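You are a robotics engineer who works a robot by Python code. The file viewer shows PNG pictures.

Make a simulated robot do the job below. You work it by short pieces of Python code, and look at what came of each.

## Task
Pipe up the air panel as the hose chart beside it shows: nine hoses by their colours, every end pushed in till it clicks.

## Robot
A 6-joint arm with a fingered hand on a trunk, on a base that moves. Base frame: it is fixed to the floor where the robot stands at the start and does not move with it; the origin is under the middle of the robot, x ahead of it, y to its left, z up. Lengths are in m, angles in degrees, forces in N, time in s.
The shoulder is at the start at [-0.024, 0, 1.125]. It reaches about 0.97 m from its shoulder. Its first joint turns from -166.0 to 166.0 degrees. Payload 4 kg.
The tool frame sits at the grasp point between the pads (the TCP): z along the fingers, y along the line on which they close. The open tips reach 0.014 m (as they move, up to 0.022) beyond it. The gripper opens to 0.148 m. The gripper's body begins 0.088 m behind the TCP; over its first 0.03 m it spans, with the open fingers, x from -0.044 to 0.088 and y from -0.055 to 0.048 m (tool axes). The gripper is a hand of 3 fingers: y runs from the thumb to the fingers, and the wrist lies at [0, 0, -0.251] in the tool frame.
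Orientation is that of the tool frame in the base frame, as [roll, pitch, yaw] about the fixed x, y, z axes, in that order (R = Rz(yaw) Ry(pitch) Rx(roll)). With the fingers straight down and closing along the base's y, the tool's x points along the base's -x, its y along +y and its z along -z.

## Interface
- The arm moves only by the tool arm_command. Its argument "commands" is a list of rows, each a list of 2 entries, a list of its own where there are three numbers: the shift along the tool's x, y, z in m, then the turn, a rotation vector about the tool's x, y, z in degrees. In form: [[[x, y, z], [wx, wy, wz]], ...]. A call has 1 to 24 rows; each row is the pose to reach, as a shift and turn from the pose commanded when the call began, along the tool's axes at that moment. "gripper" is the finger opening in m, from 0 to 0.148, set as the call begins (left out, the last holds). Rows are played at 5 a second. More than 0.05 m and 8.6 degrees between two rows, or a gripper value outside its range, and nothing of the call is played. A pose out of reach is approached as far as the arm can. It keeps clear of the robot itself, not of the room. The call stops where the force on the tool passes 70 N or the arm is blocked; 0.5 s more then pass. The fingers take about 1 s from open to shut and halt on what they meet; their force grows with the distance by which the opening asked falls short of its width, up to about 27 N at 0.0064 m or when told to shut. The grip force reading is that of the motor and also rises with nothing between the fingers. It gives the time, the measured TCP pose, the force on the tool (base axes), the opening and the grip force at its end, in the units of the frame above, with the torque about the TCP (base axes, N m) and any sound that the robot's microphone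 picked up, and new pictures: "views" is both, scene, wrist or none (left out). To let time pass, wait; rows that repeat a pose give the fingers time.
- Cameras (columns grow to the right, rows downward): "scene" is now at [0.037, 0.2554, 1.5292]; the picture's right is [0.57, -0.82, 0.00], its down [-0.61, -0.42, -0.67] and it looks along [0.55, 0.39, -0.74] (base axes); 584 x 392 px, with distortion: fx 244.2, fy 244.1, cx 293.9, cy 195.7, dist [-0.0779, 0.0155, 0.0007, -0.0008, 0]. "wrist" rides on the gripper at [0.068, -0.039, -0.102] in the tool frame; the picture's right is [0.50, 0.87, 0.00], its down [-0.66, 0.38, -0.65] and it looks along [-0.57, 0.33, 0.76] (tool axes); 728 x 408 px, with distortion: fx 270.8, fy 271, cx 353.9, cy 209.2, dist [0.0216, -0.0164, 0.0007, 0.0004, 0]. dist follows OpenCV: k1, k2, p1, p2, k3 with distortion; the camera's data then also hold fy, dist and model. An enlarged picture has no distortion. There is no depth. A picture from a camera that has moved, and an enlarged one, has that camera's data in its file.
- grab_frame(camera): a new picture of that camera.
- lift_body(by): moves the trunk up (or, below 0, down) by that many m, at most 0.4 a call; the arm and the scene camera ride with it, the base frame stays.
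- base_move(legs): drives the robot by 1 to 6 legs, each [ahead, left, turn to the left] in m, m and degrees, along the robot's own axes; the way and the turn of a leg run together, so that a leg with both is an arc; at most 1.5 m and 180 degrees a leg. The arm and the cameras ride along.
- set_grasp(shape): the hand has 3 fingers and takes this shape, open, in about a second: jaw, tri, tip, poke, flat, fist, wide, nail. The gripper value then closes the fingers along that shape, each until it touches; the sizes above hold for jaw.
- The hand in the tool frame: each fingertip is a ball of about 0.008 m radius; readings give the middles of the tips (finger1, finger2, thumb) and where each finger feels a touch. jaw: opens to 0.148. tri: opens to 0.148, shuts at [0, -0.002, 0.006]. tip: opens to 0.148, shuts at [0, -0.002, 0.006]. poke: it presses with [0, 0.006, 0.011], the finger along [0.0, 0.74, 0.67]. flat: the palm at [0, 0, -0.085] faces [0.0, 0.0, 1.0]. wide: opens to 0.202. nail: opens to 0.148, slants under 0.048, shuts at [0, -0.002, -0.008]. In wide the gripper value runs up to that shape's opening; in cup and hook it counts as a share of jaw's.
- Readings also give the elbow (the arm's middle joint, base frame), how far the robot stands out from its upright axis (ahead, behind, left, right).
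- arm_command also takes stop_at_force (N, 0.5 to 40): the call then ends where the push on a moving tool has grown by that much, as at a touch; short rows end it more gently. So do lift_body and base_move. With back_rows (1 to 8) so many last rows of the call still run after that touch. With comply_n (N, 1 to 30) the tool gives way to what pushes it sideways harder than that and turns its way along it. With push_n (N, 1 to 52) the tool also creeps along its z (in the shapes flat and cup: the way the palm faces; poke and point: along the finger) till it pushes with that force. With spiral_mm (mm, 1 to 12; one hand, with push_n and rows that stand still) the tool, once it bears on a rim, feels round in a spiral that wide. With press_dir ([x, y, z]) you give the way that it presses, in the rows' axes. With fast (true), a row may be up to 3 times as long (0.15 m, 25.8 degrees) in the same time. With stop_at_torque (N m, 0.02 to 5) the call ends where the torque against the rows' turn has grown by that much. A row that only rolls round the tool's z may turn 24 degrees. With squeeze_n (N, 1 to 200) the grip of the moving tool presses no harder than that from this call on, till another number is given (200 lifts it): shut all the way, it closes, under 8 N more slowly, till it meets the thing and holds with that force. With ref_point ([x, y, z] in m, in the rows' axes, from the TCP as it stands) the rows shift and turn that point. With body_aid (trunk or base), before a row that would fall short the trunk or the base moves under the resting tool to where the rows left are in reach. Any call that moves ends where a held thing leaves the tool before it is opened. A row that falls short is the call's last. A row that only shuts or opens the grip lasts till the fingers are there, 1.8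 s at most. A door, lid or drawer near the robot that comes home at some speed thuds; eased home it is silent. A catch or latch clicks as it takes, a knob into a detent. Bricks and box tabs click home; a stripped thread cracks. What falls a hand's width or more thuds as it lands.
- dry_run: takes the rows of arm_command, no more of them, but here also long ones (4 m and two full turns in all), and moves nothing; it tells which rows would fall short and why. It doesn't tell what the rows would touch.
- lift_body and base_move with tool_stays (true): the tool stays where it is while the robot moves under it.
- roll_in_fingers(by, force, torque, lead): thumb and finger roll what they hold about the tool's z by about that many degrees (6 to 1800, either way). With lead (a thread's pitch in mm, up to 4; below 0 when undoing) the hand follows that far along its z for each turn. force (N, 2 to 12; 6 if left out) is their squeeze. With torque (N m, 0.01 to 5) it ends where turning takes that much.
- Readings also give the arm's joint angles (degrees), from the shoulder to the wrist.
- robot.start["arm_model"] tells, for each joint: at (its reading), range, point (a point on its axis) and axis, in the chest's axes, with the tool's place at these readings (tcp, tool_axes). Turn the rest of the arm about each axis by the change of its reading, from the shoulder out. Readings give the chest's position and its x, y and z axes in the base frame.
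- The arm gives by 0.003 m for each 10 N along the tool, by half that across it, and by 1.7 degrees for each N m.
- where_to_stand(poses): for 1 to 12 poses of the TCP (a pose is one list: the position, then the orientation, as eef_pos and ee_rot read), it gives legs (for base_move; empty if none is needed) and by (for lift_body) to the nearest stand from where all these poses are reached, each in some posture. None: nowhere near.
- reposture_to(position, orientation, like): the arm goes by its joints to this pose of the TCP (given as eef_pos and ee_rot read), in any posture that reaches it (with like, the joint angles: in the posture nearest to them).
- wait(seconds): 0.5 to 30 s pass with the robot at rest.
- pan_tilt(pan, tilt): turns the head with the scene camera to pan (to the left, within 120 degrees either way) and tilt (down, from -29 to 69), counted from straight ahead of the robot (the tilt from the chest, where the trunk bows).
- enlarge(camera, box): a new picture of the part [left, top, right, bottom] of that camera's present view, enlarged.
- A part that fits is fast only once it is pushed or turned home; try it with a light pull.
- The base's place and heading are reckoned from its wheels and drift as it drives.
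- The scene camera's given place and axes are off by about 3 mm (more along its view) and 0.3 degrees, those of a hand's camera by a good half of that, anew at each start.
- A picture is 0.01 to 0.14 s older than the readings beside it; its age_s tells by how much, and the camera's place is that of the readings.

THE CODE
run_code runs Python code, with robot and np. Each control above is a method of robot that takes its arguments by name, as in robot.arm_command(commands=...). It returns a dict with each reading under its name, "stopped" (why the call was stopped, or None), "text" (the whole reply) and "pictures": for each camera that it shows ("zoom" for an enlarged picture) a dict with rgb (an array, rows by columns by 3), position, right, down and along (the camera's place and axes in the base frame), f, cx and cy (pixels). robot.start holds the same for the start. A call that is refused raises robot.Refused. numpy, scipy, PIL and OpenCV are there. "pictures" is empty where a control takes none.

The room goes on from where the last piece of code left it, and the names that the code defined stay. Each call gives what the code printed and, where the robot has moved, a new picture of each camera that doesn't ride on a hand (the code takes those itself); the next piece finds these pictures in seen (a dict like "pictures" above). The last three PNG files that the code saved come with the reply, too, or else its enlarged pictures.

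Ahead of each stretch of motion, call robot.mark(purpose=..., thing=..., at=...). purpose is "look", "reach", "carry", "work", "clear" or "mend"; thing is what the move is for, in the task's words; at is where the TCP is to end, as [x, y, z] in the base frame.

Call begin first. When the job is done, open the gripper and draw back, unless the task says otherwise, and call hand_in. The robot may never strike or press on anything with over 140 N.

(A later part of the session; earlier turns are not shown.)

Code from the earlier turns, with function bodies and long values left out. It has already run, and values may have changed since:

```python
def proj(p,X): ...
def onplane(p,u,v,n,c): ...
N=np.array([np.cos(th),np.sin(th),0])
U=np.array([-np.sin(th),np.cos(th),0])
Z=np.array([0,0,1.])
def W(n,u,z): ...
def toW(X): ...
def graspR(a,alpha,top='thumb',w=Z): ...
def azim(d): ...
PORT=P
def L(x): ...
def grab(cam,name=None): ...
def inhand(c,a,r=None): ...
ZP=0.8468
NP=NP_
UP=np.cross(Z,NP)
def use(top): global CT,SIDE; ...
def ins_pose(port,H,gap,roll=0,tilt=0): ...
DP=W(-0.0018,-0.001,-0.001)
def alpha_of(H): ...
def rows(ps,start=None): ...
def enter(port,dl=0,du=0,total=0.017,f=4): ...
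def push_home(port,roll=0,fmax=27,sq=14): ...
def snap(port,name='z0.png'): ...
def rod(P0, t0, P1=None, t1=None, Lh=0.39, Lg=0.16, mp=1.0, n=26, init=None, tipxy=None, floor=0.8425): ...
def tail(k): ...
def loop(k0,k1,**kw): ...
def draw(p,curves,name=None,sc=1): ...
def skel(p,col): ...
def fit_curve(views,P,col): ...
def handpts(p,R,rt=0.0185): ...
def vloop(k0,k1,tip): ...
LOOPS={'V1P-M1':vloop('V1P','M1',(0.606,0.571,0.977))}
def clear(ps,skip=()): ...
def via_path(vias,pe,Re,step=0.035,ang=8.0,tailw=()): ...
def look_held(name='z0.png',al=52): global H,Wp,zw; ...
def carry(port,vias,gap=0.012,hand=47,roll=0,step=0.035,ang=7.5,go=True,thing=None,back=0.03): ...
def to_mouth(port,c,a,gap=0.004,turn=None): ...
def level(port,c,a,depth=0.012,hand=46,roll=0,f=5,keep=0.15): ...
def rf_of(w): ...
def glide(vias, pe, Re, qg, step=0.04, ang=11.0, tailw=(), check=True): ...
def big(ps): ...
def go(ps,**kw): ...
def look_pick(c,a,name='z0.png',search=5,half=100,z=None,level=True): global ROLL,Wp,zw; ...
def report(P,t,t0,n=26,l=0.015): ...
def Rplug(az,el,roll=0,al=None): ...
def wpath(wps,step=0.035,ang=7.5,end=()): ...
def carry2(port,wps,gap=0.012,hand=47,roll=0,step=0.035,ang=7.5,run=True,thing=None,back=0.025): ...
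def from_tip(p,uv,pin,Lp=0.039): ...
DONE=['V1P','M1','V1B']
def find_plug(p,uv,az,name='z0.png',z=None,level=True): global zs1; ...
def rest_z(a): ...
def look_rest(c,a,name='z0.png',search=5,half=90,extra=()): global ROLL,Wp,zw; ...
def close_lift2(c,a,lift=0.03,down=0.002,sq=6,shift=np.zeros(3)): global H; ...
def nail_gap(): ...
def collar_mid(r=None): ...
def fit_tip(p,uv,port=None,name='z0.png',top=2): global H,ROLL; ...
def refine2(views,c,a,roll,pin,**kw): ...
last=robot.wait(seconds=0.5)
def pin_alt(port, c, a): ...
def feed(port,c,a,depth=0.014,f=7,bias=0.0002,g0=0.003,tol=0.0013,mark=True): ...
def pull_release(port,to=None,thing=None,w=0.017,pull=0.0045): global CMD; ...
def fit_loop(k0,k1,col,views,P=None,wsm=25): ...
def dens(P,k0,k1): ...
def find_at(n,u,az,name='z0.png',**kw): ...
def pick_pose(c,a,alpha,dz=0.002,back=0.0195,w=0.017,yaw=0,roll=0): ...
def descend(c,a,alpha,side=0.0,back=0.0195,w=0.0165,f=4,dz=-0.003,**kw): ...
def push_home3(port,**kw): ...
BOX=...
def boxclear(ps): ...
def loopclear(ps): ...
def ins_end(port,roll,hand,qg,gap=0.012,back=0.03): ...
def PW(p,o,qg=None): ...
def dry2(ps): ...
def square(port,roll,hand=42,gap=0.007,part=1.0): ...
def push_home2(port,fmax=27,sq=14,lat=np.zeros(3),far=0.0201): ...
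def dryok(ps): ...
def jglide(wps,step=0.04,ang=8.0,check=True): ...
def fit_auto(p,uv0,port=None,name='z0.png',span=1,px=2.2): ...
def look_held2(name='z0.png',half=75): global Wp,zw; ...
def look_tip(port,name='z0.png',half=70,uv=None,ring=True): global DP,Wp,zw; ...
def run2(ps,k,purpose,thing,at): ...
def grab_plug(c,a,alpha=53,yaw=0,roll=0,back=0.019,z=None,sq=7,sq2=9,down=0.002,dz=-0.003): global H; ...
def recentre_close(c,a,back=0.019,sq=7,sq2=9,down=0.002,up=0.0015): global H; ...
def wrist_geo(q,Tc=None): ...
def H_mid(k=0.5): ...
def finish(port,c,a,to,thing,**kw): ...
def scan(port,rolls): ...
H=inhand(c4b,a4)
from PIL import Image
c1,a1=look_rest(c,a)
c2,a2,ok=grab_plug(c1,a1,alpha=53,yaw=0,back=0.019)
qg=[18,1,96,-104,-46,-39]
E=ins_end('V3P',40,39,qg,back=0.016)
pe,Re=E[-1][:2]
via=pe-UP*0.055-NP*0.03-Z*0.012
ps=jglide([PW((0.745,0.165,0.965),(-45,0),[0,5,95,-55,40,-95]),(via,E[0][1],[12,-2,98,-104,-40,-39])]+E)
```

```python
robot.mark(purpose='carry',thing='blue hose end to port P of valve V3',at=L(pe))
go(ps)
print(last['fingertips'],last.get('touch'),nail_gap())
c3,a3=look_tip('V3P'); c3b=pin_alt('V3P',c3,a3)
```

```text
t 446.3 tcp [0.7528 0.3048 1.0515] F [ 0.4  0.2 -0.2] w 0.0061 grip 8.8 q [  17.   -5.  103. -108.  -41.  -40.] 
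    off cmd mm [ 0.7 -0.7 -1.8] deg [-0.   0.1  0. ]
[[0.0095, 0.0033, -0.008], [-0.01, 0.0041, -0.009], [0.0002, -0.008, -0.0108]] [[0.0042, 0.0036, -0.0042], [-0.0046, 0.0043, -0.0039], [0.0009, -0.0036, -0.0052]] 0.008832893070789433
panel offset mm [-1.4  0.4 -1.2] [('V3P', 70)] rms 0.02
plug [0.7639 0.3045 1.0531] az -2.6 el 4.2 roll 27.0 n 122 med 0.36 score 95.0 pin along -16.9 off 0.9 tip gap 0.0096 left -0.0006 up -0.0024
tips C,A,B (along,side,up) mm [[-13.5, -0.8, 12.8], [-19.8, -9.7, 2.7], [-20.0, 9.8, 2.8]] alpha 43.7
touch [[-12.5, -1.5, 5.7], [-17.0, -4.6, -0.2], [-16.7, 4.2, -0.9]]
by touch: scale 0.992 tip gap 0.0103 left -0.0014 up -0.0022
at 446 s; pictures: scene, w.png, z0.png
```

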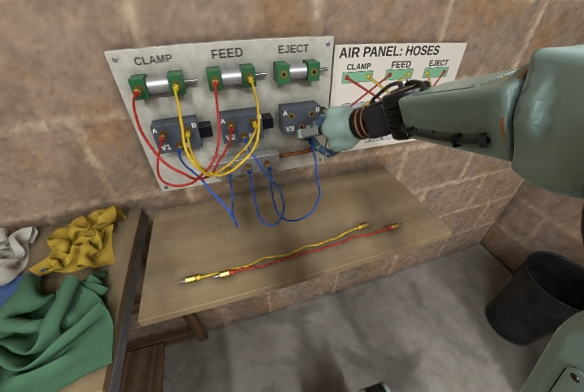

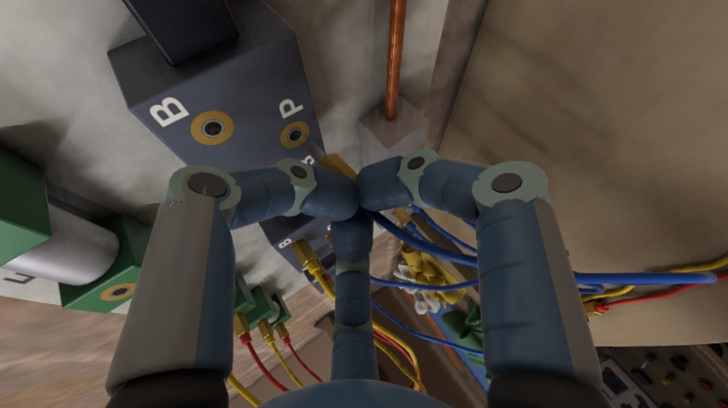

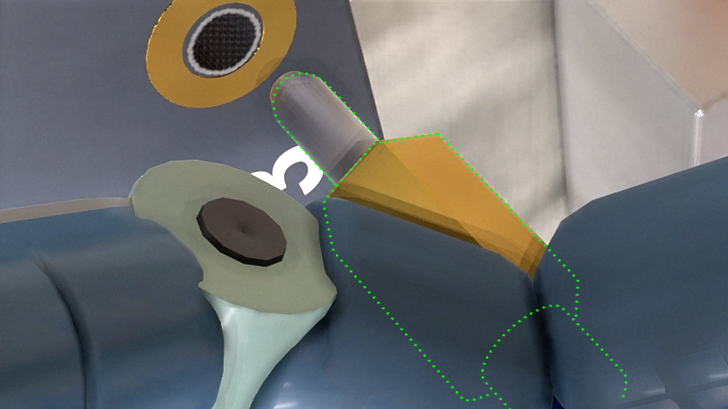

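```python
c3b=(c3+c3b)/2; H=inhand(c3b,a3)
ok=finish('V3P',c3b,a3,to=W(0.728,0.275,1.085),thing='blue hose end in V3 P'); print(ok,DONE)
```

```text
tip gap 0.004 left -0.0 up -0.0002
t 449.3 tcp [0.772  0.3047 1.0572] F [-0.6  0.4 -0.9] w 0.0076 grip 9.0 q [  16.   -2.   98. -110.  -40.  -37.] | stopped in row 8: the force on the tool changed by as much a
    off cmd mm [-0.1 -1.1 -0. ] deg [-0.   0.1  0. ]
tip gap -0.0093 left -0.0009 up 0.0034
[[0.01, 0.0037, -0.0085], [-0.0105, 0.0039, -0.009], [0.0006, -0.0079, -0.0114]] [[0.0037, 0.0037, -0.0043], [-0.0051, 0.0045, -0.0044], [0.0006, -0.0021, -0.006]]
collar off axis mm [0.  0.6 1.2]
t 451.4 tcp [0.7803 0.3038 1.0584] F [-10.8  -0.9  -0.9] w 0.0063 grip 13.9 q [  16.   -1.   97. -110.  -40.  -36.] | stopped in row 8: the force on the tool changed by as much a
   !! heard: snap
    off cmd mm [-0.  -1.5  1.9] deg [0.1 0.1 0.1]
touch vs port [[-0.0247, -0.0028, -0.0043], [-0.0255, 0.0055, 0.0024], [-0.0255, -0.0021, 0.0028]] [[0.01, 0.0057, -0.0088], [-0.01, 0.0055, -0.0085], [0.0003, -0.0043, -0.0132]]
t 452.7 tcp [0.777  0.3044 1.0574] F [ 4.5 -1.4  0.2] w 0.0033 grip 13.8 q [  16.   -2.   98. -110.  -40.  -37.] 
    off cmd mm [ 6.  -1.1  0.9] deg [0.1 0.2 0.2]
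pull N 4.5 touch [[-0.0274, -0.0026, -0.0026], [-0.0274, 0.0042, 0.0017], [-0.0264, -0.0033, 0.0034]]
t 454.0 tcp [0.7319 0.2749 1.0848] F [ 0.5 -0.3 -0.7] w 0.0208 grip 0.2 q [  23.   -7.  101. -110.  -48.  -37.] 
    off cmd mm [ 3.9 -0.1 -0.2] deg [0.2 0.1 0.1]
True ['V1P', 'M1', 'V1B', 'FR', 'V1A', 'FL', 'M2', 'V2P', 'V2A', 'CL', 'V2B', 'CR', 'M3', 'V3P']
at 454 s; pictures: scene, z0.png, z1.png
```

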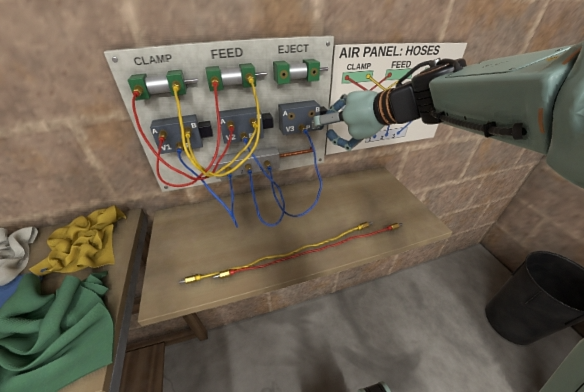

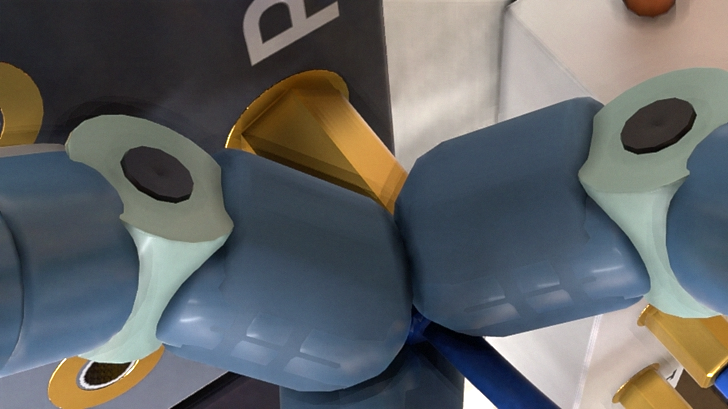

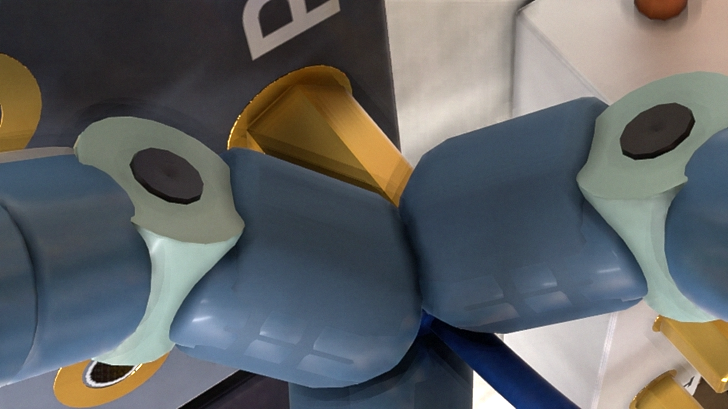

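```python
Sp=grab('scene')
zl=robot.enlarge(camera='scene',box=[220,100,400,240])['pictures']['zoom']
Pl=fit_loop('V3P','M3','blue',[zl]); print(Pl.round(3).tolist())
im=np.array(zl['rgb']).copy()
import cv2
for uv in proj(zl,Pl[:,0:1]*N+Pl[:,1:2]*U+Pl[:,2:3]*Z): cv2.circle(im,(int(uv[0]),int(uv[1])),2,(0,255,0),-1)
Image.fromarray(im).save('z1.png')
zh=robot.enlarge(camera='scene',box=[170,170,420,320])['pictures']['zoom']; Image.fromarray(zh['rgb']).save('z2.png')
c,a=find_at(0.591,0.114,-88.5,'z0.png')
```

```text
[[0.771, 0.304, 1.058], [0.757, 0.301, 1.052], [0.744, 0.3, 1.045], [0.731, 0.299, 1.038], [0.718, 0.298, 1.029], [0.706, 0.299, 1.02], [0.694, 0.299, 1.011], [0.682, 0.3, 1.002], [0.67, 0.302, 0.992], [0.659, 0.304, 0.982], [0.65, 0.309, 0.971], [0.642, 0.315, 0.96], [0.636, 0.324, 0.949], [0.633, 0.334, 0.938], [0.633, 0.346, 0.928], [0.637, 0.358, 0.92], [0.644, 0.37, 0.915], [0.654, 0.381, 0.913], [0.667, 0.389, 0.914], [0.68, 0.394, 0.919], [0.693, 0.398, 0.925], [0.707, 0.399, 0.932], [0.719, 0.399, 0.94], [0.732, 0.399, 0.949], [0.745, 0.398, 0.957], [0.758, 0.398, 0.965], [0.772, 0.399, 0.971]]
plug [0.5911 0.1149 0.8468] az -88.2 el -0.0 roll 9.0 n 167 med 0.48 score 98.0
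at 454 s; pictures: z1.png, z2.png, z0.png
```

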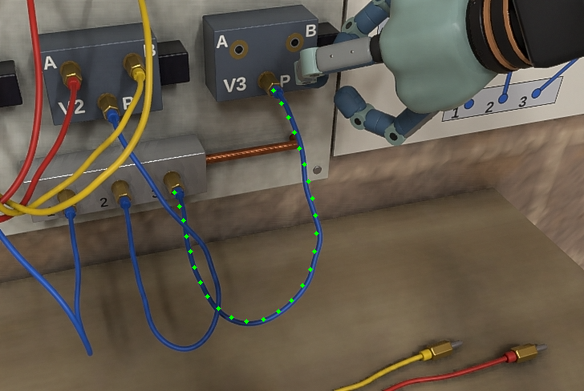

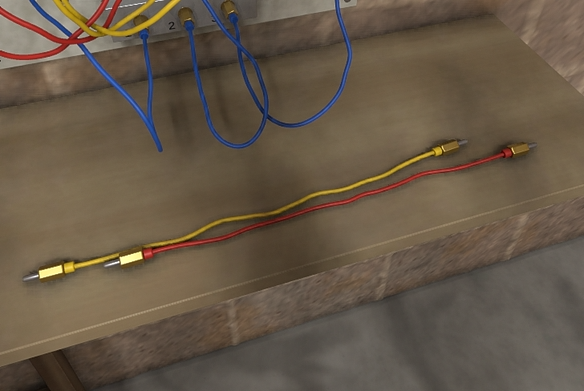

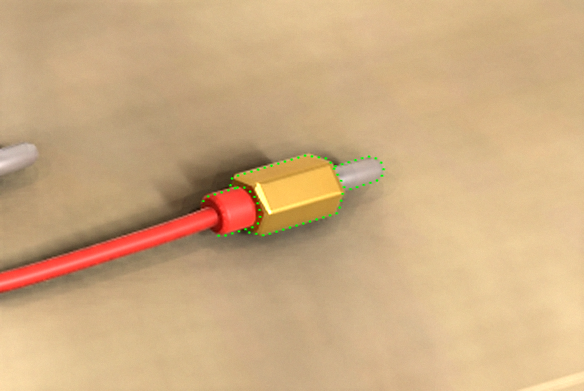

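```python
LOOPS['V3P-M3']=dens(Pl,'V3P','M3')
Wp=grab('wrist','w.png')
for yaw in (0,8):
    pg,Rg,mid=pick_pose(c,a,53,yaw=yaw)
    ps=jglide([(W(0.69,0.21,1.06),graspR(azim(-25),30,CT),[0,-8,110,-70,22,-100]),(pg+Z*0.075-a*0.005,Rg,[0,15,85,-45,60,-130]),(pg+Z*0.03,Rg,None)],ang=8.3,step=0.04)
    print(len(ps)); dryok(ps[-24:]); print([toW(p).round(3).tolist() for p,R in ps]); print(jglide.Q.round()[::2])
```

```text
wp [0.69 0.21 1.06] [   2.  -17.  115.  -62.   22. -107.] 0.0
  wp [0.591 0.128 0.922] [  5.   0. 105. -41.  63. -77.] 0.0
  wp [0.591 0.123 0.877] [  6.   3. 109. -43.  57. -72.] 0.0
rows 18 j5 [-44.0, -35.0, -27.0, -18.0, -7.0, 3.0, 15.0, 24.0, 32.0, 38.0, 44.0, 49.0, 54.0, 58.0, 61.0, 63.0, 59.0, 57.0] box 0.056 {'V1P-M1': 0.215, 'V1B-FR': 0.108, 'V1A-FL': 0.177, 'V2P-M2': 0.123, 'V2A-CL': 0.17, 'V2B-CR': 0.123, 'V3P-M3': 0.04}
18
every row is in reach
[[0.73, 0.272, 1.085], [0.727, 0.265, 1.084], [0.724, 0.258, 1.083], [0.719, 0.251, 1.081], [0.714, 0.242, 1.077], [0.707, 0.232, 1.072], [0.697, 0.219, 1.066], [0.687, 0.206, 1.058], [0.674, 0.195, 1.049], [0.661, 0.185, 1.038], [0.647, 0.175, 1.026], [0.633, 0.165, 1.013], [0.62, 0.156, 0.998], [0.607, 0.147, 0.98], [0.597, 0.138, 0.957], [0.591, 0.128, 0.924], [0.591, 0.124, 0.891], [0.591, 0.123, 0.877]]
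[[  22.   -9.  104. -108.  -44.  -42.]
 [  18.  -14.  113.  -95.  -27.  -63.]
 [  11.  -17.  117.  -82.   -7.  -86.]
 [   4.  -17.  116.  -67.   15. -105.]
 [   1.  -16.  113.  -57.   32. -106.]
 [   1.  -14.  110.  -50.   44. -100.]
 [   2.  -10.  108.  -45.   54.  -93.]
 [   4.   -5.  106.  -42.   61.  -83.]
 [   6.    2.  108.  -42.   59.  -74.]]
  wp [0.69 0.21 1.06] [   2.  -17.  115.  -62.   22. -107.] 0.0
  wp [0.592 0.128 0.922] [  6.  -3. 109. -42.  57. -83.] 0.0
  wp [0.592 0.123 0.877] [  6.   1. 113. -45.  51. -77.] 0.0
rows 17 j5 [-44.0, -35.0, -27.0, -17.0, -7.0, 4.0, 15.0, 24.0, 31.0, 37.0, 43.0, 48.0, 52.0, 55.0, 57.0, 54.0, 51.0] box 0.056 {'V1P-M1': 0.219, 'V1B-FR': 0.108, 'V1A-FL': 0.177, 'V2P-M2': 0.122, 'V2A-CL': 0.169, 'V2B-CR': 0.123, 'V3P-M3': 0.039}
17
every row is in reach
[[0.731, 0.272, 1.085], [0.728, 0.266, 1.084], [0.724, 0.259, 1.083], [0.72, 0.251, 1.081], [0.715, 0.243, 1.077], [0.707, 0.232, 1.073], [0.698, 0.219, 1.066], [0.686, 0.206, 1.057], [0.672, 0.193, 1.047], [0.657, 0.182, 1.034], [0.641, 0.17, 1.02], [0.626, 0.159, 1.003], [0.611, 0.149, 0.983], [0.599, 0.138, 0.959], [0.592, 0.129, 0.924], [0.592, 0.124, 0.891], [0.592, 0.123, 0.877]]
[[  22.   -9.  104. -108.  -44.  -42.]
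 [  18.  -14.  113.  -95.  -27.  -63.]
 [  11.  -17.  117.  -82.   -7.  -86.]
 [   4.  -17.  116.  -66.   15. -105.]
 [   1.  -16.  113.  -57.   31. -106.]
 [   1.  -14.  111.  -50.   43. -101.]
 [   3.  -10.  110.  -45.   52.  -93.]
 [   6.   -3.  109.  -42.   57.  -83.]
 [   6.    1.  113.  -45.   51.  -77.]]
at 454 s; pictures: scene, w.png
```

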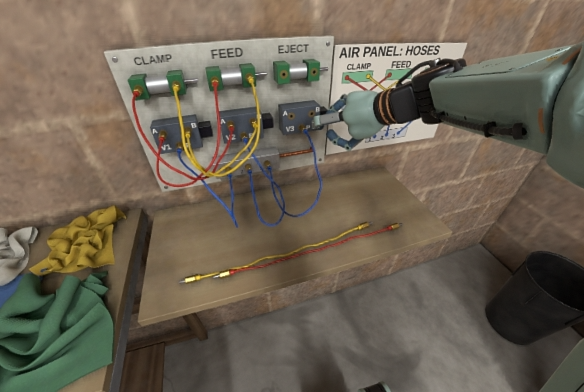

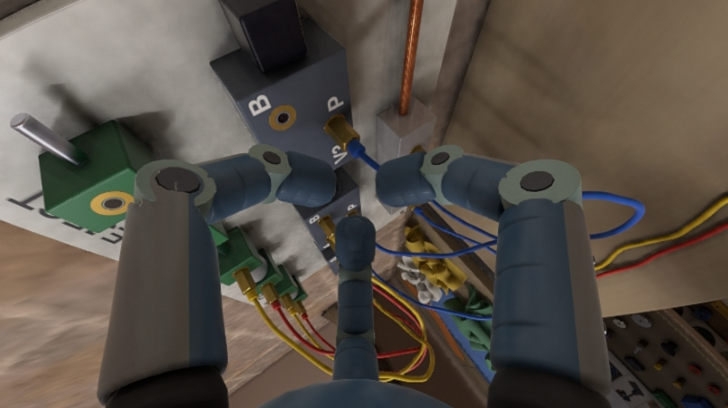

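```python
pg,Rg,mid=pick_pose(c,a,53,yaw=0)
ps=jglide([(W(0.69,0.21,1.06),graspR(azim(-25),30,CT),[0,-8,110,-70,22,-100]),(pg+Z*0.075-a*0.005,Rg,[0,15,85,-45,60,-90]),(pg+Z*0.03,Rg,None)],ang=8.3,step=0.04,check=False)
robot.mark(purpose='reach',thing='last red hose, right end',at=L(pg))
go(ps,gripper=0.017)
c1,a1=look_pick(c,a)
```

```text
t 458.6 tcp [0.5903 0.12   0.8779] F [-0.4 -0.3  0.1] w 0.0164 grip 0.1 q [  6.   3. 109. -43.  57. -73.] 
    off cmd mm [-0.5 -3.   0.5] deg [ 0.1  0.3 -0.1]
plug [0.5908 0.1171 0.8468] az -89.1 el -0.0 roll 21.0 n 132 med 0.3 score 91.0
tips C,A,B (along,side,up) mm [[5.6, -0.5, 48.0], [-14.6, -14.8, 33.2], [-15.1, 13.1, 33.4]] alpha 53.1
touch [None, None, None]
at 459 s; pictures: scene, w.png, z0.png
```

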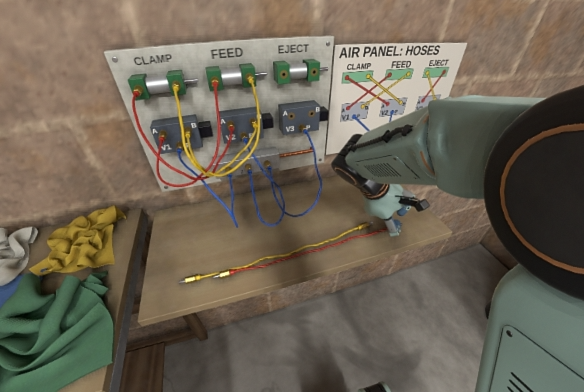

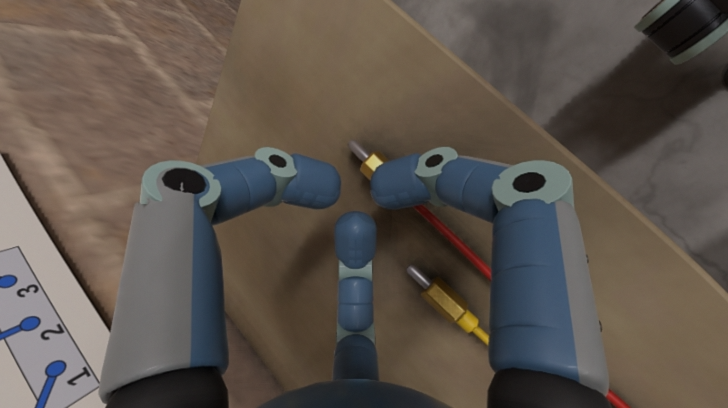

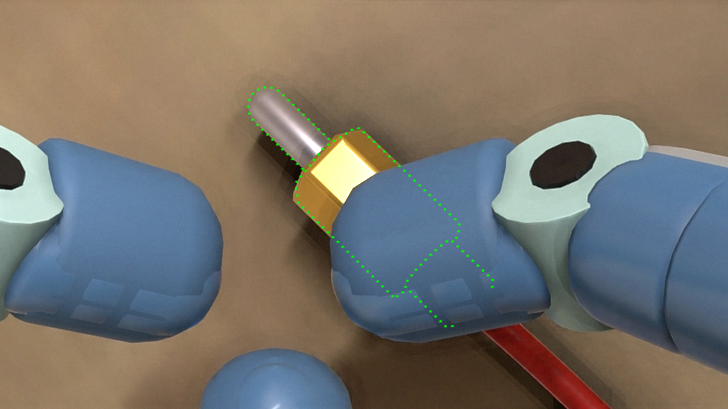

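```python
c2,a2,ok=grab_plug(c1,a1,alpha=53,yaw=0,back=0.0195)
print(ok, alpha_of(H))
```

```text
t 460.8 tcp [0.5891 0.1253 0.8481] F [0.6 0.7 1.1] w 0.017 grip 0.1 q [  5.   6. 111. -45.  55. -68.] | stopped in row 7: the force on the tool changed by as much a
    off cmd mm [-1.8 -1.8  0. ] deg [ 0.2  0.2 -0.1]
tips C,A,B (along,side,up) mm [[0.3, -2.0, 18.3], [-20.1, -15.5, 3.4], [-19.6, 11.7, 2.6]] alpha 53.2
touch [None, [-31.4, -32.7, -7.7], [-31.8, 31.2, -6.9]]
plug [0.5896 0.1168 0.8468] az -88.3 el -0.0 roll -15.0 n 215 med 0.38 score 137.0
tips C,A,B (along,side,up) mm [[0.1, -0.8, 18.4], [-20.5, -14.0, 3.5], [-19.6, 13.1, 2.6]] alpha 53.2
touch [None, [-32.0, -31.1, -7.7], [-31.6, 32.8, -6.9]]
t 461.9 tcp [0.5891 0.1258 0.8476] F [-0.8  0.8  4. ] w 0.0099 grip 7.0 q [  5.   6. 111. -45.  55. -68.] 
    off cmd mm [-1.8 -1.3  1.5] deg [0.1 0.2 0.1]
tips C,A,B (along,side,up) mm [[-6.0, -1.1, 15.8], [-17.8, -11.4, 4.2], [-17.4, 10.9, 4.4]] alpha 53.1
touch [[-5.1, -0.0, 6.1], [-15.4, -4.0, -0.8], [-16.0, 4.2, -2.3]]
t 463.2 tcp [0.5899 0.1274 0.8784] F [ 0.4 -0.2 -0.5] w 0.0073 grip 6.4 q [  5.   3. 109. -43.  58. -72.] 
    off cmd mm [-1.1  0.3  0.3] deg [0.1 0.2 0.1]
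[[0.0113, 0.0049, -0.0079], [-0.011, 0.0054, -0.0082], [-0.0005, -0.01, -0.0084]] [[0.0046, 0.0052, -0.0042], [-0.0043, 0.0065, -0.0028], [0.0005, -0.0043, -0.0019]] 0.00910274683818022
plug [0.5917 0.1169 0.8755] az -88.7 el -12.6 roll 17.0 n 138 med 0.33 score 95.0 pin along -17.4 off 1.7 
tips C,A,B (along,side,up) mm [[-10.8, -1.1, 13.6], [-20.1, -12.8, 1.9], [-20.5, 9.5, 1.7]] alpha 40.5
touch [[-9.5, -2.1, 5.0], [-17.5, -6.1, -0.7], [-17.2, 2.8, -2.6]]
True 40.51172522402917
at 463 s; pictures: scene, z1.png, w.png, z0.png
```

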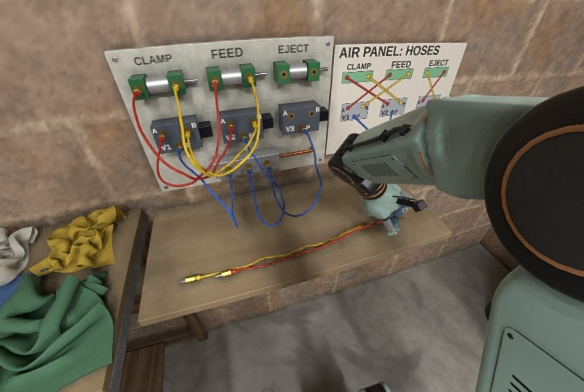

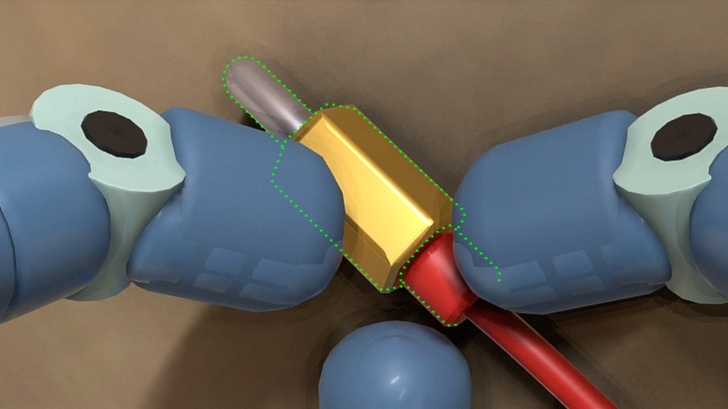

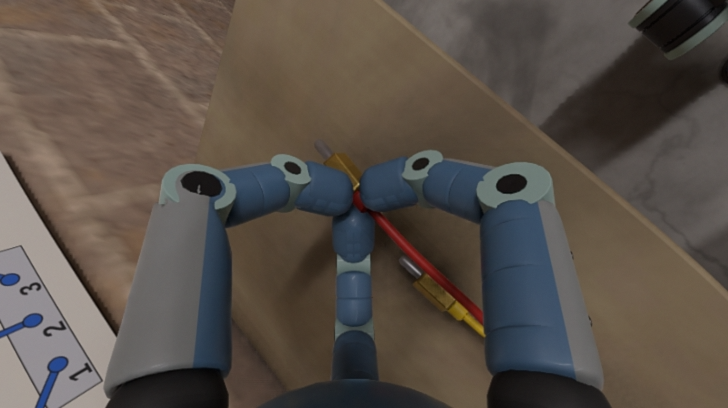

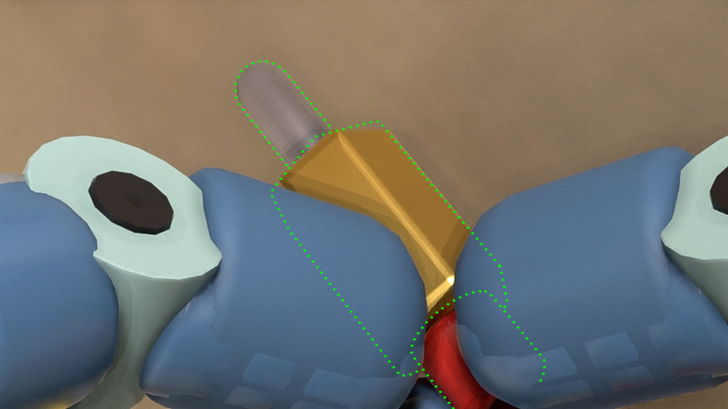

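```python
print(BOX)
Wp0=Wp
scan('V3A',[0,5,10,15,20,25,30,40,60,80,90,100,110])
scan('V3B',[0,10,20,30,40,60,80,90,100])
scan('ER',[0,10,20,30,40,60])
scan('EL',[0,10,20,30,40,60])
```

```text
[((0.802, np.float64(0.5497352847384221), 1.04), (0.85, np.float64(0.6377352847384222), 1.108)), ((0.81, np.float64(0.5257352847384222), 1.06), (0.85, np.float64(0.5497352847384221), 1.09)), ((0.802, np.float64(0.4045832902434594), 1.04), (0.85, np.float64(0.49258329024345937), 1.108)), ((0.81, np.float64(0.3805832902434594), 1.06), (0.85, np.float64(0.4045832902434594), 1.09)), ((0.802, np.float64(0.2595622011067258), 1.04), (0.85, np.float64(0.34756220110672575), 1.108)), ((0.81, np.float64(0.23556220110672577), 1.06), (0.85, np.float64(0.2595622011067258), 1.09)), ((0.802, np.float64(0.6207484405242557), 1.166), (0.85, np.float64(0.6507484405242557), 1.206)), ((0.802, np.float64(0.5506407409521741), 1.166), (0.85, np.float64(0.5806407409521741), 1.206)), ((0.802, np.float64(0.4755785573848112), 1.166), (0.85, np.float64(0.5055785573848112), 1.206)), ((0.802, np.float64(0.40552773371452244), 1.166), (0.85, np.float64(0.43552773371452247), 1.206)), ((0.802, np.float64(0.3304696010698312), 1.166), (0.85, np.float64(0.3604696010698312), 1.206)), ((0.802, np.float64(0.26047894713399794), 1.166), (0.85, np.float64(0.29047894713399797), 1.206)), ((0.802, 0.368, 0.953), (0.85, 0.53, 0.99)), ((0.815, 0.23, 0.965), (0.85, 0.37, 0.978)), ((0.838, 0.2, 0.92), (0.86, 0.72, 1.27)), ((0.857, -1, 0), (0.9, 1, 2))]
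V3A 0 box 0.007 {'V3P-M3': 0.02} [  -3.   -4.   89. -186.  -32.    6.] 0.0
V3A 5 box 0.008 {'V3P-M3': 0.018} [  -1.   -4.   89. -176.  -32.    1.] 0.0
V3A 10 box 0.008 {'V3P-M3': 0.016} [   1.   -4.   89. -166.  -32.   -5.] 0.0
V3A 15 box 0.008 {'V3P-M3': 0.013} [   4.   -4.   89. -156.  -32.  -11.] 0.0
V3A 20 box 0.008 {'V3P-M3': 0.01} [   6.   -4.   90. -147.  -34.  -16.] 0.0
V3A 25 box 0.008 {'V3P-M3': 0.008} [   8.   -3.   90. -138.  -35.  -20.] 0.0
V3A 30 box 0.007 {'V3P-M3': 0.006} [  10.   -3.   91. -130.  -37.  -24.] 0.0
V3A 40 box 0.006 {'V3P-M3': 0.002} [  13.   -2.   93. -116.  -42.  -30.] 0.0
V3A 60 box 0.0 {'V3P-M3': -0.001} [ 18.   1.  97. -94. -52. -35.] 0.0
V3A 80 box -0.0 {'V3P-M3': 0.003} [ 20.   4. 101. -77. -62. -36.] 0.0
V3A 90 box -0.0 {'V3P-M3': 0.005} [ 20.   6. 104. -69. -67. -35.] 0.0
V3A 100 box -0.0 {'V3P-M3': 0.006} [ 20.   8. 106. -62. -72. -34.] 0.0
V3A 110 box -0.0 {'V3P-M3': 0.007} [ 18.  10. 108. -54. -77. -32.] 0.0
V3B 0 box 0.007 {'V3P-M3': 0.02} [   5.   -4.   88. -171.  -32.  -10.] 0.0
V3B 10 box 0.007 {'V3P-M3': 0.024} [  10.   -3.   88. -153.  -35.  -19.] 0.0
V3B 20 box 0.008 {'V3P-M3': 0.028} [  14.   -2.   89. -137.  -39.  -26.] 0.0
V3B 30 box 0.007 {} [  18.   -1.   89. -124.  -43.  -31.] 0.0
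V3B 40 box 0.006 {} [  21.    0.   90. -113.  -48.  -34.] 0.0
V3B 60 box 0.007 {'V3P-M3': 0.026} [ 25.   4.  93. -95. -58. -35.] 0.0
V3B 80 box 0.009 {'V3P-M3': 0.014} [ 27.   7.  97. -79. -68. -34.] 0.0
V3B 90 box 0.008 {'V3P-M3': 0.009} [ 27.   9. 100. -72. -72. -32.] 0.0
V3B 100 box 0.008 {'V3P-M3': 0.004} [ 26.  11. 102. -65. -77. -30.] 0.0
ER 0 box 0.008 {} [   6.   -2.   70. -173.  -49.   -7.] 0.0
ER 10 box 0.008 {} [  11.   -1.   70. -159.  -50.  -11.] 0.0
ER 20 box 0.007 {} [  15.   -1.   71. -146.  -52.  -14.] 0.0
ER 30 box 0.007 {} [  19.   -0.   72. -134.  -55.  -16.] 0.0
ER 40 box 0.006 {} [  22.    1.   74. -123.  -57.  -17.] 0.0
ER 60 box 0.008 {} [  27.    2.   79. -103.  -63.  -18.] 0.0
EL 0 box 0.008 {'V1B-FR': 0.02} [  -6.   -2.   70. -187.  -49.    8.] 0.0
EL 10 box 0.007 {'V1B-FR': 0.026} [  -1.   -2.   71. -173.  -47.    4.] 0.0
EL 20 box 0.007 {} [   4.   -3.   73. -158.  -47.   -1.] 0.0
EL 30 box 0.006 {} [   8.   -3.   75. -144.  -48.   -5.] 0.0
EL 40 box 0.006 {} [  12.   -2.   77. -130.  -49.  -10.] 0.0
EL 60 box 0.007 {} [  17.   -2.   84. -106.  -53.  -16.] 0.0
at 463 s; pictures: none, as the robot has not moved
```

```python
print([ (j['range']) for j in robot.start['arm_model']['joints']] if isinstance(robot.start['arm_model'],dict) and 'joints' in robot.start['arm_model'] else robot.start['arm_model'])
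Hm=H_mid(0.8); port='V3A'; RL=20
pe,Re=ins_pose(PORT[port]+DP,Hm,0.013,roll=RL,tilt=max(0,alpha_of(Hm)-40))
qg=[7,-7,97,-145,-34,-17]
wA=[PW((0.665,0.08,1.03),(-85,10)),PW((0.705,0.065,1.20),(-68,27)),PW((0.735,0.07,1.275),(-55,30))]
wB=[PW((0.735,0.125,1.215),(-38,22)),(pe-UP*0.085+Z*0.022-NP*0.015,Re,[18,-6,96,-125,-40,-30]),(pe-UP*0.02+Z*0.006-NP*0.006,Re,qg),(pe,Re,qg)]
ps=jglide(wA+wB,step=0.036); k=int(np.argmax([p[2] for p,R in ps]))+1
print(k,len(ps)); print([toW(p).round(3).tolist() for p,R in ps]); print(jglide.Q.round())
chk=[ps[k//3],ps[2*k//3],ps[k-1]]+ps[k:]; print(robot.dry_run(commands=rows(chk[:24]))['text'])
```

```text
{'at': [0.83, 5.42, 0.0, 127.61, 0.17, 39.37, -90.96], 'range': [[-164.0, 164.0], [-84.0, 118.0], [0.0, 0.0], [2.0, 147.0], [-164.0, 164.0], [-115.0, 115.0], [-172.0, 172.0]], 'point': [[0.03, 0.0, -0.1675], [0.03, 0.0, 0.0], [0.0406, -0.0002, 0.1118], [0.1032, -0.0011, 0.3691], [0.21, -0.0026, 0.3215], [0.3818, -0.0051, 0.1611], [0.391, -0.0051, 0.0917]], 'axis': [[0.0, 0.0, -1.0], [0.0144, 0.9999, 0.0], [0.0, 0.0, 0.0], [0.0144, 0.9999, 0.0], [0.731, -0.0106, -0.6823], [0.0165, 0.9999, 0.0022], [0.1323, 0.0, -0.9912]], 'slides': [False, False, False, False, False, False, False], 'tcp': [0.4149, -0.0051, -0.0874], 'tool_axes': [[-0.9912, -0.0001, -0.1323], [-0.0001, 1.0, 0.0], [0.1323, 0.0, -0.9912]]}
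  wp [0.665 0.08  1.03 ] [  2.   7.  89. -62.  74. -76.] 0.0
  wp [0.705 0.065 1.2  ] [  3.   0.  82. -77.  64. -90.] 0.0
  wp [0.735 0.07  1.275] [   7.   -2.   75.  -71.   50. -104.] 0.0
  wp [0.735 0.125 1.215] [   8.  -10.   89.  -58.   33. -115.] 0.0
  wp [0.734 0.244 1.111] [  22.   -8.   93. -132.  -45.  -33.] 0.0
  wp [0.744 0.309 1.095] [  10.   -9.   96. -141.  -35.  -22.] 0.0
  wp [0.75  0.329 1.089] [   6.   -8.   96. -145.  -33.  -18.] 0.0
rows 27 j5 [61.0, 66.0, 69.0, 72.0, 74.0, 74.0, 73.0, 71.0, 68.0, 66.0, 62.0, 58.0, 51.0, 44.0, 38.0, 30.0, 18.0, 5.0, -7.0, -18.0, -28.0, -36.0, -43.0, -44.0, -39.0, -34.0, -33.0] box 0.036 {'V1P-M1': 0.175, 'V1B-FR': 0.053, 'V1A-FL': 0.116, 'V2P-M2': 0.088, 'V2A-CL': 0.104, 'V2B-CR': 0.061, 'V3P-M3': 0.022}
13 27
[[0.6, 0.121, 0.892], [0.616, 0.11, 0.92], [0.632, 0.099, 0.95], [0.646, 0.09, 0.981], [0.659, 0.083, 1.012], [0.67, 0.078, 1.045], [0.678, 0.074, 1.079], [0.685, 0.07, 1.113], [0.692, 0.067, 1.147], [0.7, 0.065, 1.181], [0.71, 0.065, 1.214], [0.723, 0.066, 1.247], [0.735, 0.07, 1.275], [0.735, 0.086, 1.259], [0.735, 0.109, 1.232], [0.735, 0.132, 1.208], [0.735, 0.15, 1.189], [0.735, 0.163, 1.174], [0.735, 0.175, 1.161], [0.734, 0.186, 1.15], [0.734, 0.197, 1.139], [0.734, 0.21, 1.13], [0.734, 0.226, 1.119], [0.735, 0.256, 1.107], [0.74, 0.29, 1.099], [0.746, 0.318, 1.092], [0.75, 0.329, 1.089]]
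[[   5.    4.  106.  -45.   61.  -71.]
 [   4.    6.  102.  -49.   66.  -72.]
 [   3.    7.   97.  -53.   69.  -73.]
 [   3.    7.   94.  -57.   72.  -74.]
 [   2.    7.   91.  -60.   74.  -75.]
 [   2.    7.   89.  -64.   74.  -77.]
 [   2.    5.   88.  -68.   73.  -79.]
 [   2.    3.   87.  -72.   71.  -81.]
 [   2.    2.   86.  -75.   68.  -84.]
 [   3.    1.   84.  -77.   66.  -88.]
 [   4.   -0.   81.  -77.   62.  -92.]
 [   5.   -1.   77.  -75.   58.  -97.]
 [   7.   -2.   75.  -72.   51. -103.]
 [   8.   -5.   79.  -66.   44. -109.]
 [   8.   -8.   85.  -60.   38. -113.]
 [   8.  -11.   92.  -58.   30. -114.]
 [  10.  -14.  100.  -65.   18. -107.]
 [  14.  -15.  105.  -74.    5.  -97.]
 [  18.  -15.  107.  -84.   -7.  -86.]
 [  22.  -15.  107.  -95.  -18.  -74.]
 [  25.  -13.  104. -105.  -28.  -62.]
 [  26.  -11.  100. -115.  -36.  -51.]
 [  24.   -9.   95. -125.  -43.  -40.]
 [  20.   -8.   93. -134.  -44.  -30.]
 [  14.   -9.   95. -138.  -39.  -25.]
 [   9.   -9.   96. -143.  -34.  -20.]
 [   6.   -8.   96. -145.  -33.  -18.]]
would fall short: row 9, 10, 11, 12, 13, 14, 15, 16, 17 (row 9: the arm can't take that pose from this posture; short by 0.012 m and 6.0 degrees; another posture of the arm reaches the last pose; with body_aid the robot looks for a place from which the rows are in reach)
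fingertips at the last pose, as now bent (base frame): [[0.655, 0.468, 1.086], [0.651, 0.488, 1.094], [0.663, 0.476, 1.101]]
at 463 s; pictures: scene
```

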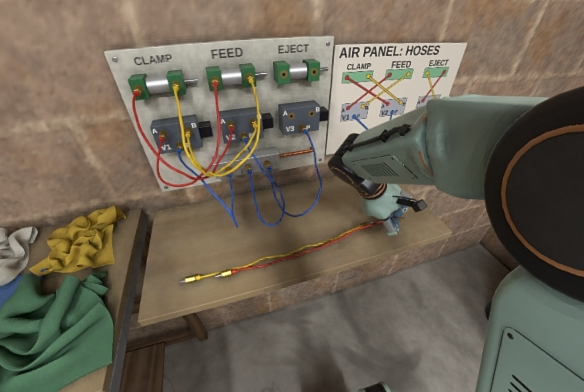

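```python
def trial(wps,step=0.036,verbose=False):
    ps=jglide(wps,step=step,check=False); k=int(np.argmax([p[2] for p,R in ps]))+1
    chk=[ps[k//3],ps[2*k//3],ps[k-1]]+ps[k:]
    t=robot.dry_run(commands=rows(chk[:24]))['text'].split('\n')[0]
    print(k,len(ps),t[:130]); print('   j4',jglide.Q[k:,3].round().tolist(),'j5',jglide.Q[k:,4].round().tolist(),'box',boxclear(ps),{a:b for a,b in loopclear(ps).items() if b<0.04})
    return ps,k,t.startswith('every')
res=[]
for r1,du,dz in [(55,0.11,0.04),(45,0.11,0.04),(35,0.10,0.03)]:
    p1,R1=ins_pose(PORT[port]+DP,Hm,0.013,roll=r1,tilt=2)
    wB=[PW((0.735,0.125,1.215),(-38,22)),(pe-UP*du+Z*dz-NP*0.015,R1,[25,-6,96,-100,-45,-40]),(pe-UP*0.025+Z*0.008-NP*0.008,ins_pose(PORT[port]+DP,Hm,0.013,roll=RL+4,tilt=0)[1],qg),(pe,Re,qg)]
    res.append(trial(wA+wB))
```

```text
13 32 every row is in reach
   j4 [-64.0, -58.0, -58.0, -60.0, -63.0, -66.0, -69.0, -72.0, -76.0, -80.0, -84.0, -89.0, -96.0, -105.0, -113.0, -121.0, -130.0, -140.0, -145.0] j5 [42.0, 36.0, 25.0, 14.0, 2.0, -8.0, -18.0, -28.0, -37.0, -45.0, -53.0, -60.0, -65.0, -64.0, -58.0, -50.0, -42.0, -35.0, -33.0] box 0.036 {'V3P-M3': 0.022}
13 30 every row is in reach
   j4 [-64.0, -59.0, -58.0, -61.0, -64.0, -68.0, -73.0, -77.0, -82.0, -88.0, -94.0, -101.0, -111.0, -120.0, -130.0, -140.0, -145.0] j5 [43.0, 37.0, 27.0, 15.0, 3.0, -8.0, -19.0, -29.0, -38.0, -47.0, -54.0, -60.0, -60.0, -52.0, -43.0, -35.0, -33.0] box 0.036 {'V3P-M3': 0.022}
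13 28 every row is in reach
   j4 [-63.0, -58.0, -59.0, -63.0, -69.0, -75.0, -81.0, -88.0, -95.0, -103.0, -112.0, -122.0, -130.0, -140.0, -145.0] j5 [42.0, 36.0, 25.0, 12.0, 0.0, -12.0, -23.0, -33.0, -41.0, -49.0, -54.0, -51.0, -42.0, -35.0, -33.0] box 0.036 {'V3P-M3': 0.022}
at 463 s; pictures: scene
```

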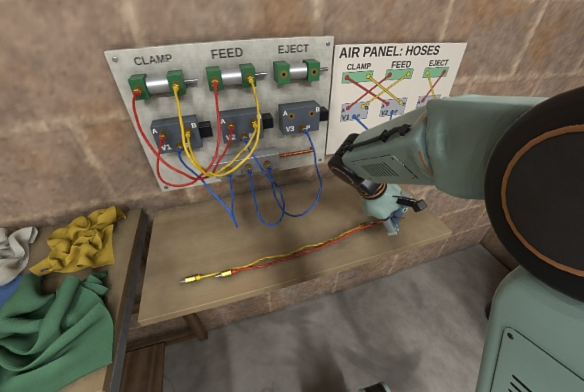

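```python
ps,k,_=res[1]
ok=run2(ps,k,'carry','red hose end to port A of valve V3',pe); print(ok)
c3,a3=look_tip('V3A'); c3b=pin_alt('V3A',c3,a3)
```

```text
every row is in reach
t 466.5 tcp [0.7343 0.0704 1.2774] F [ 0.   0.  -0.5] w 0.0072 grip 6.6 q [   7.   -2.   75.  -70.   49. -106.] 
    off cmd mm [-0.7 -0.6  3. ] deg [-0.1  0.1  0.2]
t 470.4 tcp [0.7496 0.328  1.088 ] F [-0.2 -0.5 -0.5] w 0.0055 grip 5.9 q [   7.   -8.   96. -144.  -33.  -18.] 
    off cmd mm [-0.2 -0.9 -0.9] deg [-0.   0.2  0.2]
[[0.01, 0.0042, -0.0084], [-0.0101, 0.0041, -0.0082], [-0.0001, -0.0081, -0.0108]] [[0.0045, 0.0041, -0.0048], [-0.0037, 0.0052, -0.0025], [0.001, -0.0024, -0.0039]] 0.008587199776411399
True
panel offset mm [-1.3  0.7 -1.3] [('V3A', 72)] rms 0.03
plug [0.7622 0.3294 1.0883] az 3.0 el 1.1 roll 49.0 n 124 med 0.47 score 79.0 pin along -18.6 off 0.7 tip gap 0.0115 left 0.0001 up -0.0004
tips C,A,B (along,side,up) mm [[-15.7, -0.4, 13.3], [-22.5, -10.1, 2.3], [-20.9, 10.0, 2.3]] alpha 40.2
touch [[-14.2, -1.6, 4.5], [-19.3, -4.7, 0.1], [-17.7, 3.4, -2.2]]
by touch: scale 0.992 tip gap 0.0122 left -0.0006 up 0.0001
at 470 s; pictures: scene, w.png, z0.png
```

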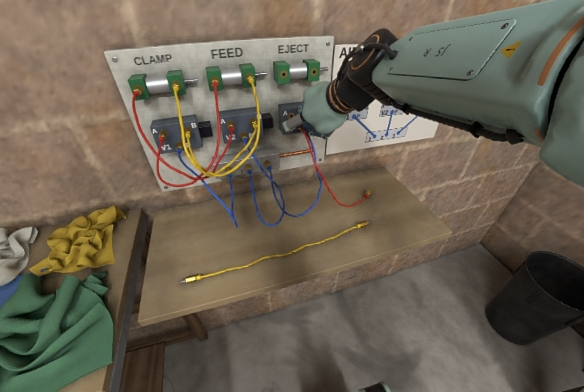

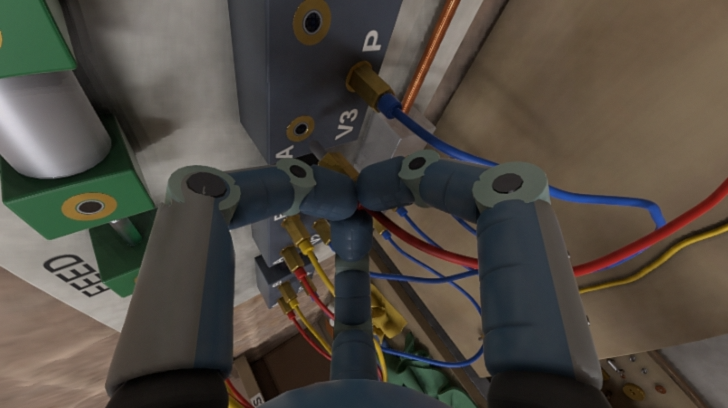

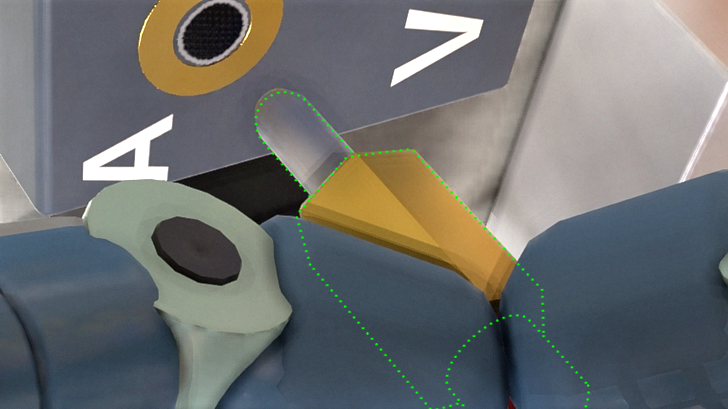

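```python
c3b=(c3+c3b)/2; H=inhand(c3b,a3)
ok=finish('V3A',c3b,a3,to=W(0.735,0.295,1.135),thing='red hose end in V3 A'); print(ok,DONE)
```

```text
tip gap 0.0033 left 0.0 up -0.001
t 473.2 tcp [0.7718 0.3294 1.091 ] F [-5.9 -0.3 -1. ] w 0.0043 grip 8.8 q [   6.   -5.   91. -147.  -34.  -16.] 
    off cmd mm [-4.1 -1.1  0.4] deg [0.2 0.3 0.3]
tip gap -0.0104 left 0.0013 up 0.0028
[[0.01, 0.0042, -0.0084], [-0.0101, 0.0041, -0.0082], [0.0, -0.007, -0.0114]] [[0.0044, 0.0045, -0.003], [-0.0037, 0.006, -0.0032], [0.001, -0.0015, -0.0047]]
collar off axis mm [-0.  -1.3  1.2]
t 475.3 tcp [0.78  0.33  1.091] F [-10.8  -1.4   1.1] w 0.0042 grip 14.2 q [   6.   -3.   89. -147.  -35.  -15.] | stopped in row 8: the force on the tool changed by as much a
   !! heard: snap
    off cmd mm [-0.  -1.3  1.1] deg [-0.1  0.6  0.4]
touch vs port [[-0.0257, -0.0048, -0.0024], [-0.0257, 0.004, 0.0011], [-0.0258, -0.0018, 0.0056]] [[0.0103, 0.0062, -0.0077], [-0.0098, 0.0054, -0.0082], [0.0003, -0.0053, -0.0126]]
t 476.5 tcp [0.7775 0.3303 1.0908] F [ 5.  -1.3  0.4] w 0.0029 grip 14.1 q [   6.   -4.   91. -146.  -33.  -15.] 
    off cmd mm [ 6.9 -1.   0.9] deg [ 0.2 -0.2 -0.2]
pull N 5.0 touch [[-0.0277, -0.0029, -0.0013], [-0.0271, 0.005, 0.0012], [-0.0262, -0.002, 0.0041]]
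t 477.9 tcp [0.7394 0.2945 1.135 ] F [-1.4  0.1  1. ] w 0.0207 grip 0.0 q [  14.   -9.   90. -142.  -43.  -20.] 
    off cmd mm [ 4.4 -0.5  0. ] deg [ 0.2 -0.2 -0.1]
True ['V1P', 'M1', 'V1B', 'FR', 'V1A', 'FL', 'M2', 'V2P', 'V2A', 'CL', 'V2B', 'CR', 'M3', 'V3P', 'V3A']
at 478 s; pictures: scene, z0.png, z1.png
```

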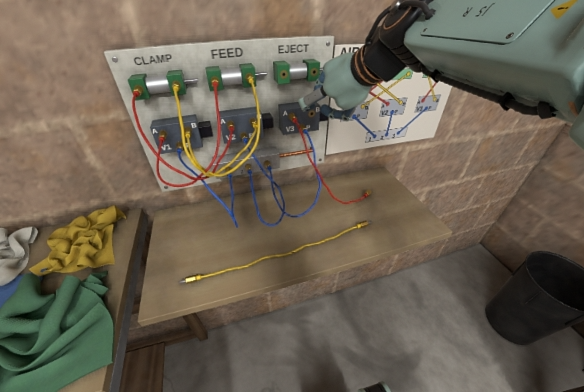

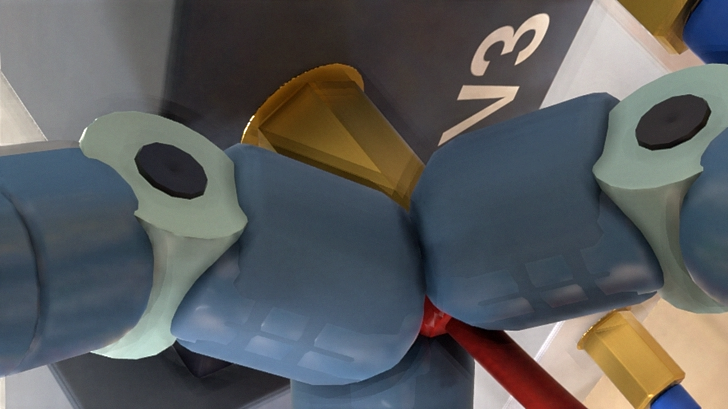

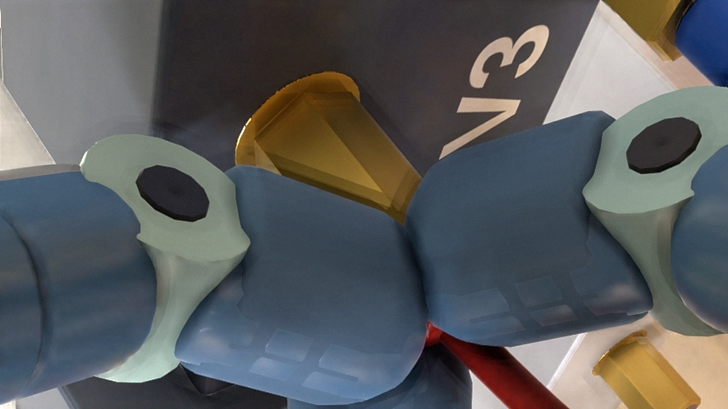

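```python
Sp=grab('scene'); Wp=grab('wrist','w.png')
zl=robot.enlarge(camera='scene',box=[255,100,435,240])['pictures']['zoom']; Image.fromarray(zl['rgb']).save('z1.png')
c0=onplane(Sp,367,193,Z,ZP); print(toW(c0))
c,a=find_at(toW(c0)[0],toW(c0)[1],-55,'z0.png')
```

```text
[0.7359 0.1109 0.8468]
plug [0.7356 0.1078 0.8468] az -58.2 el -0.0 roll -15.0 n 131 med 0.54 score 73.0
at 478 s; pictures: w.png, z1.png, z0.png
```

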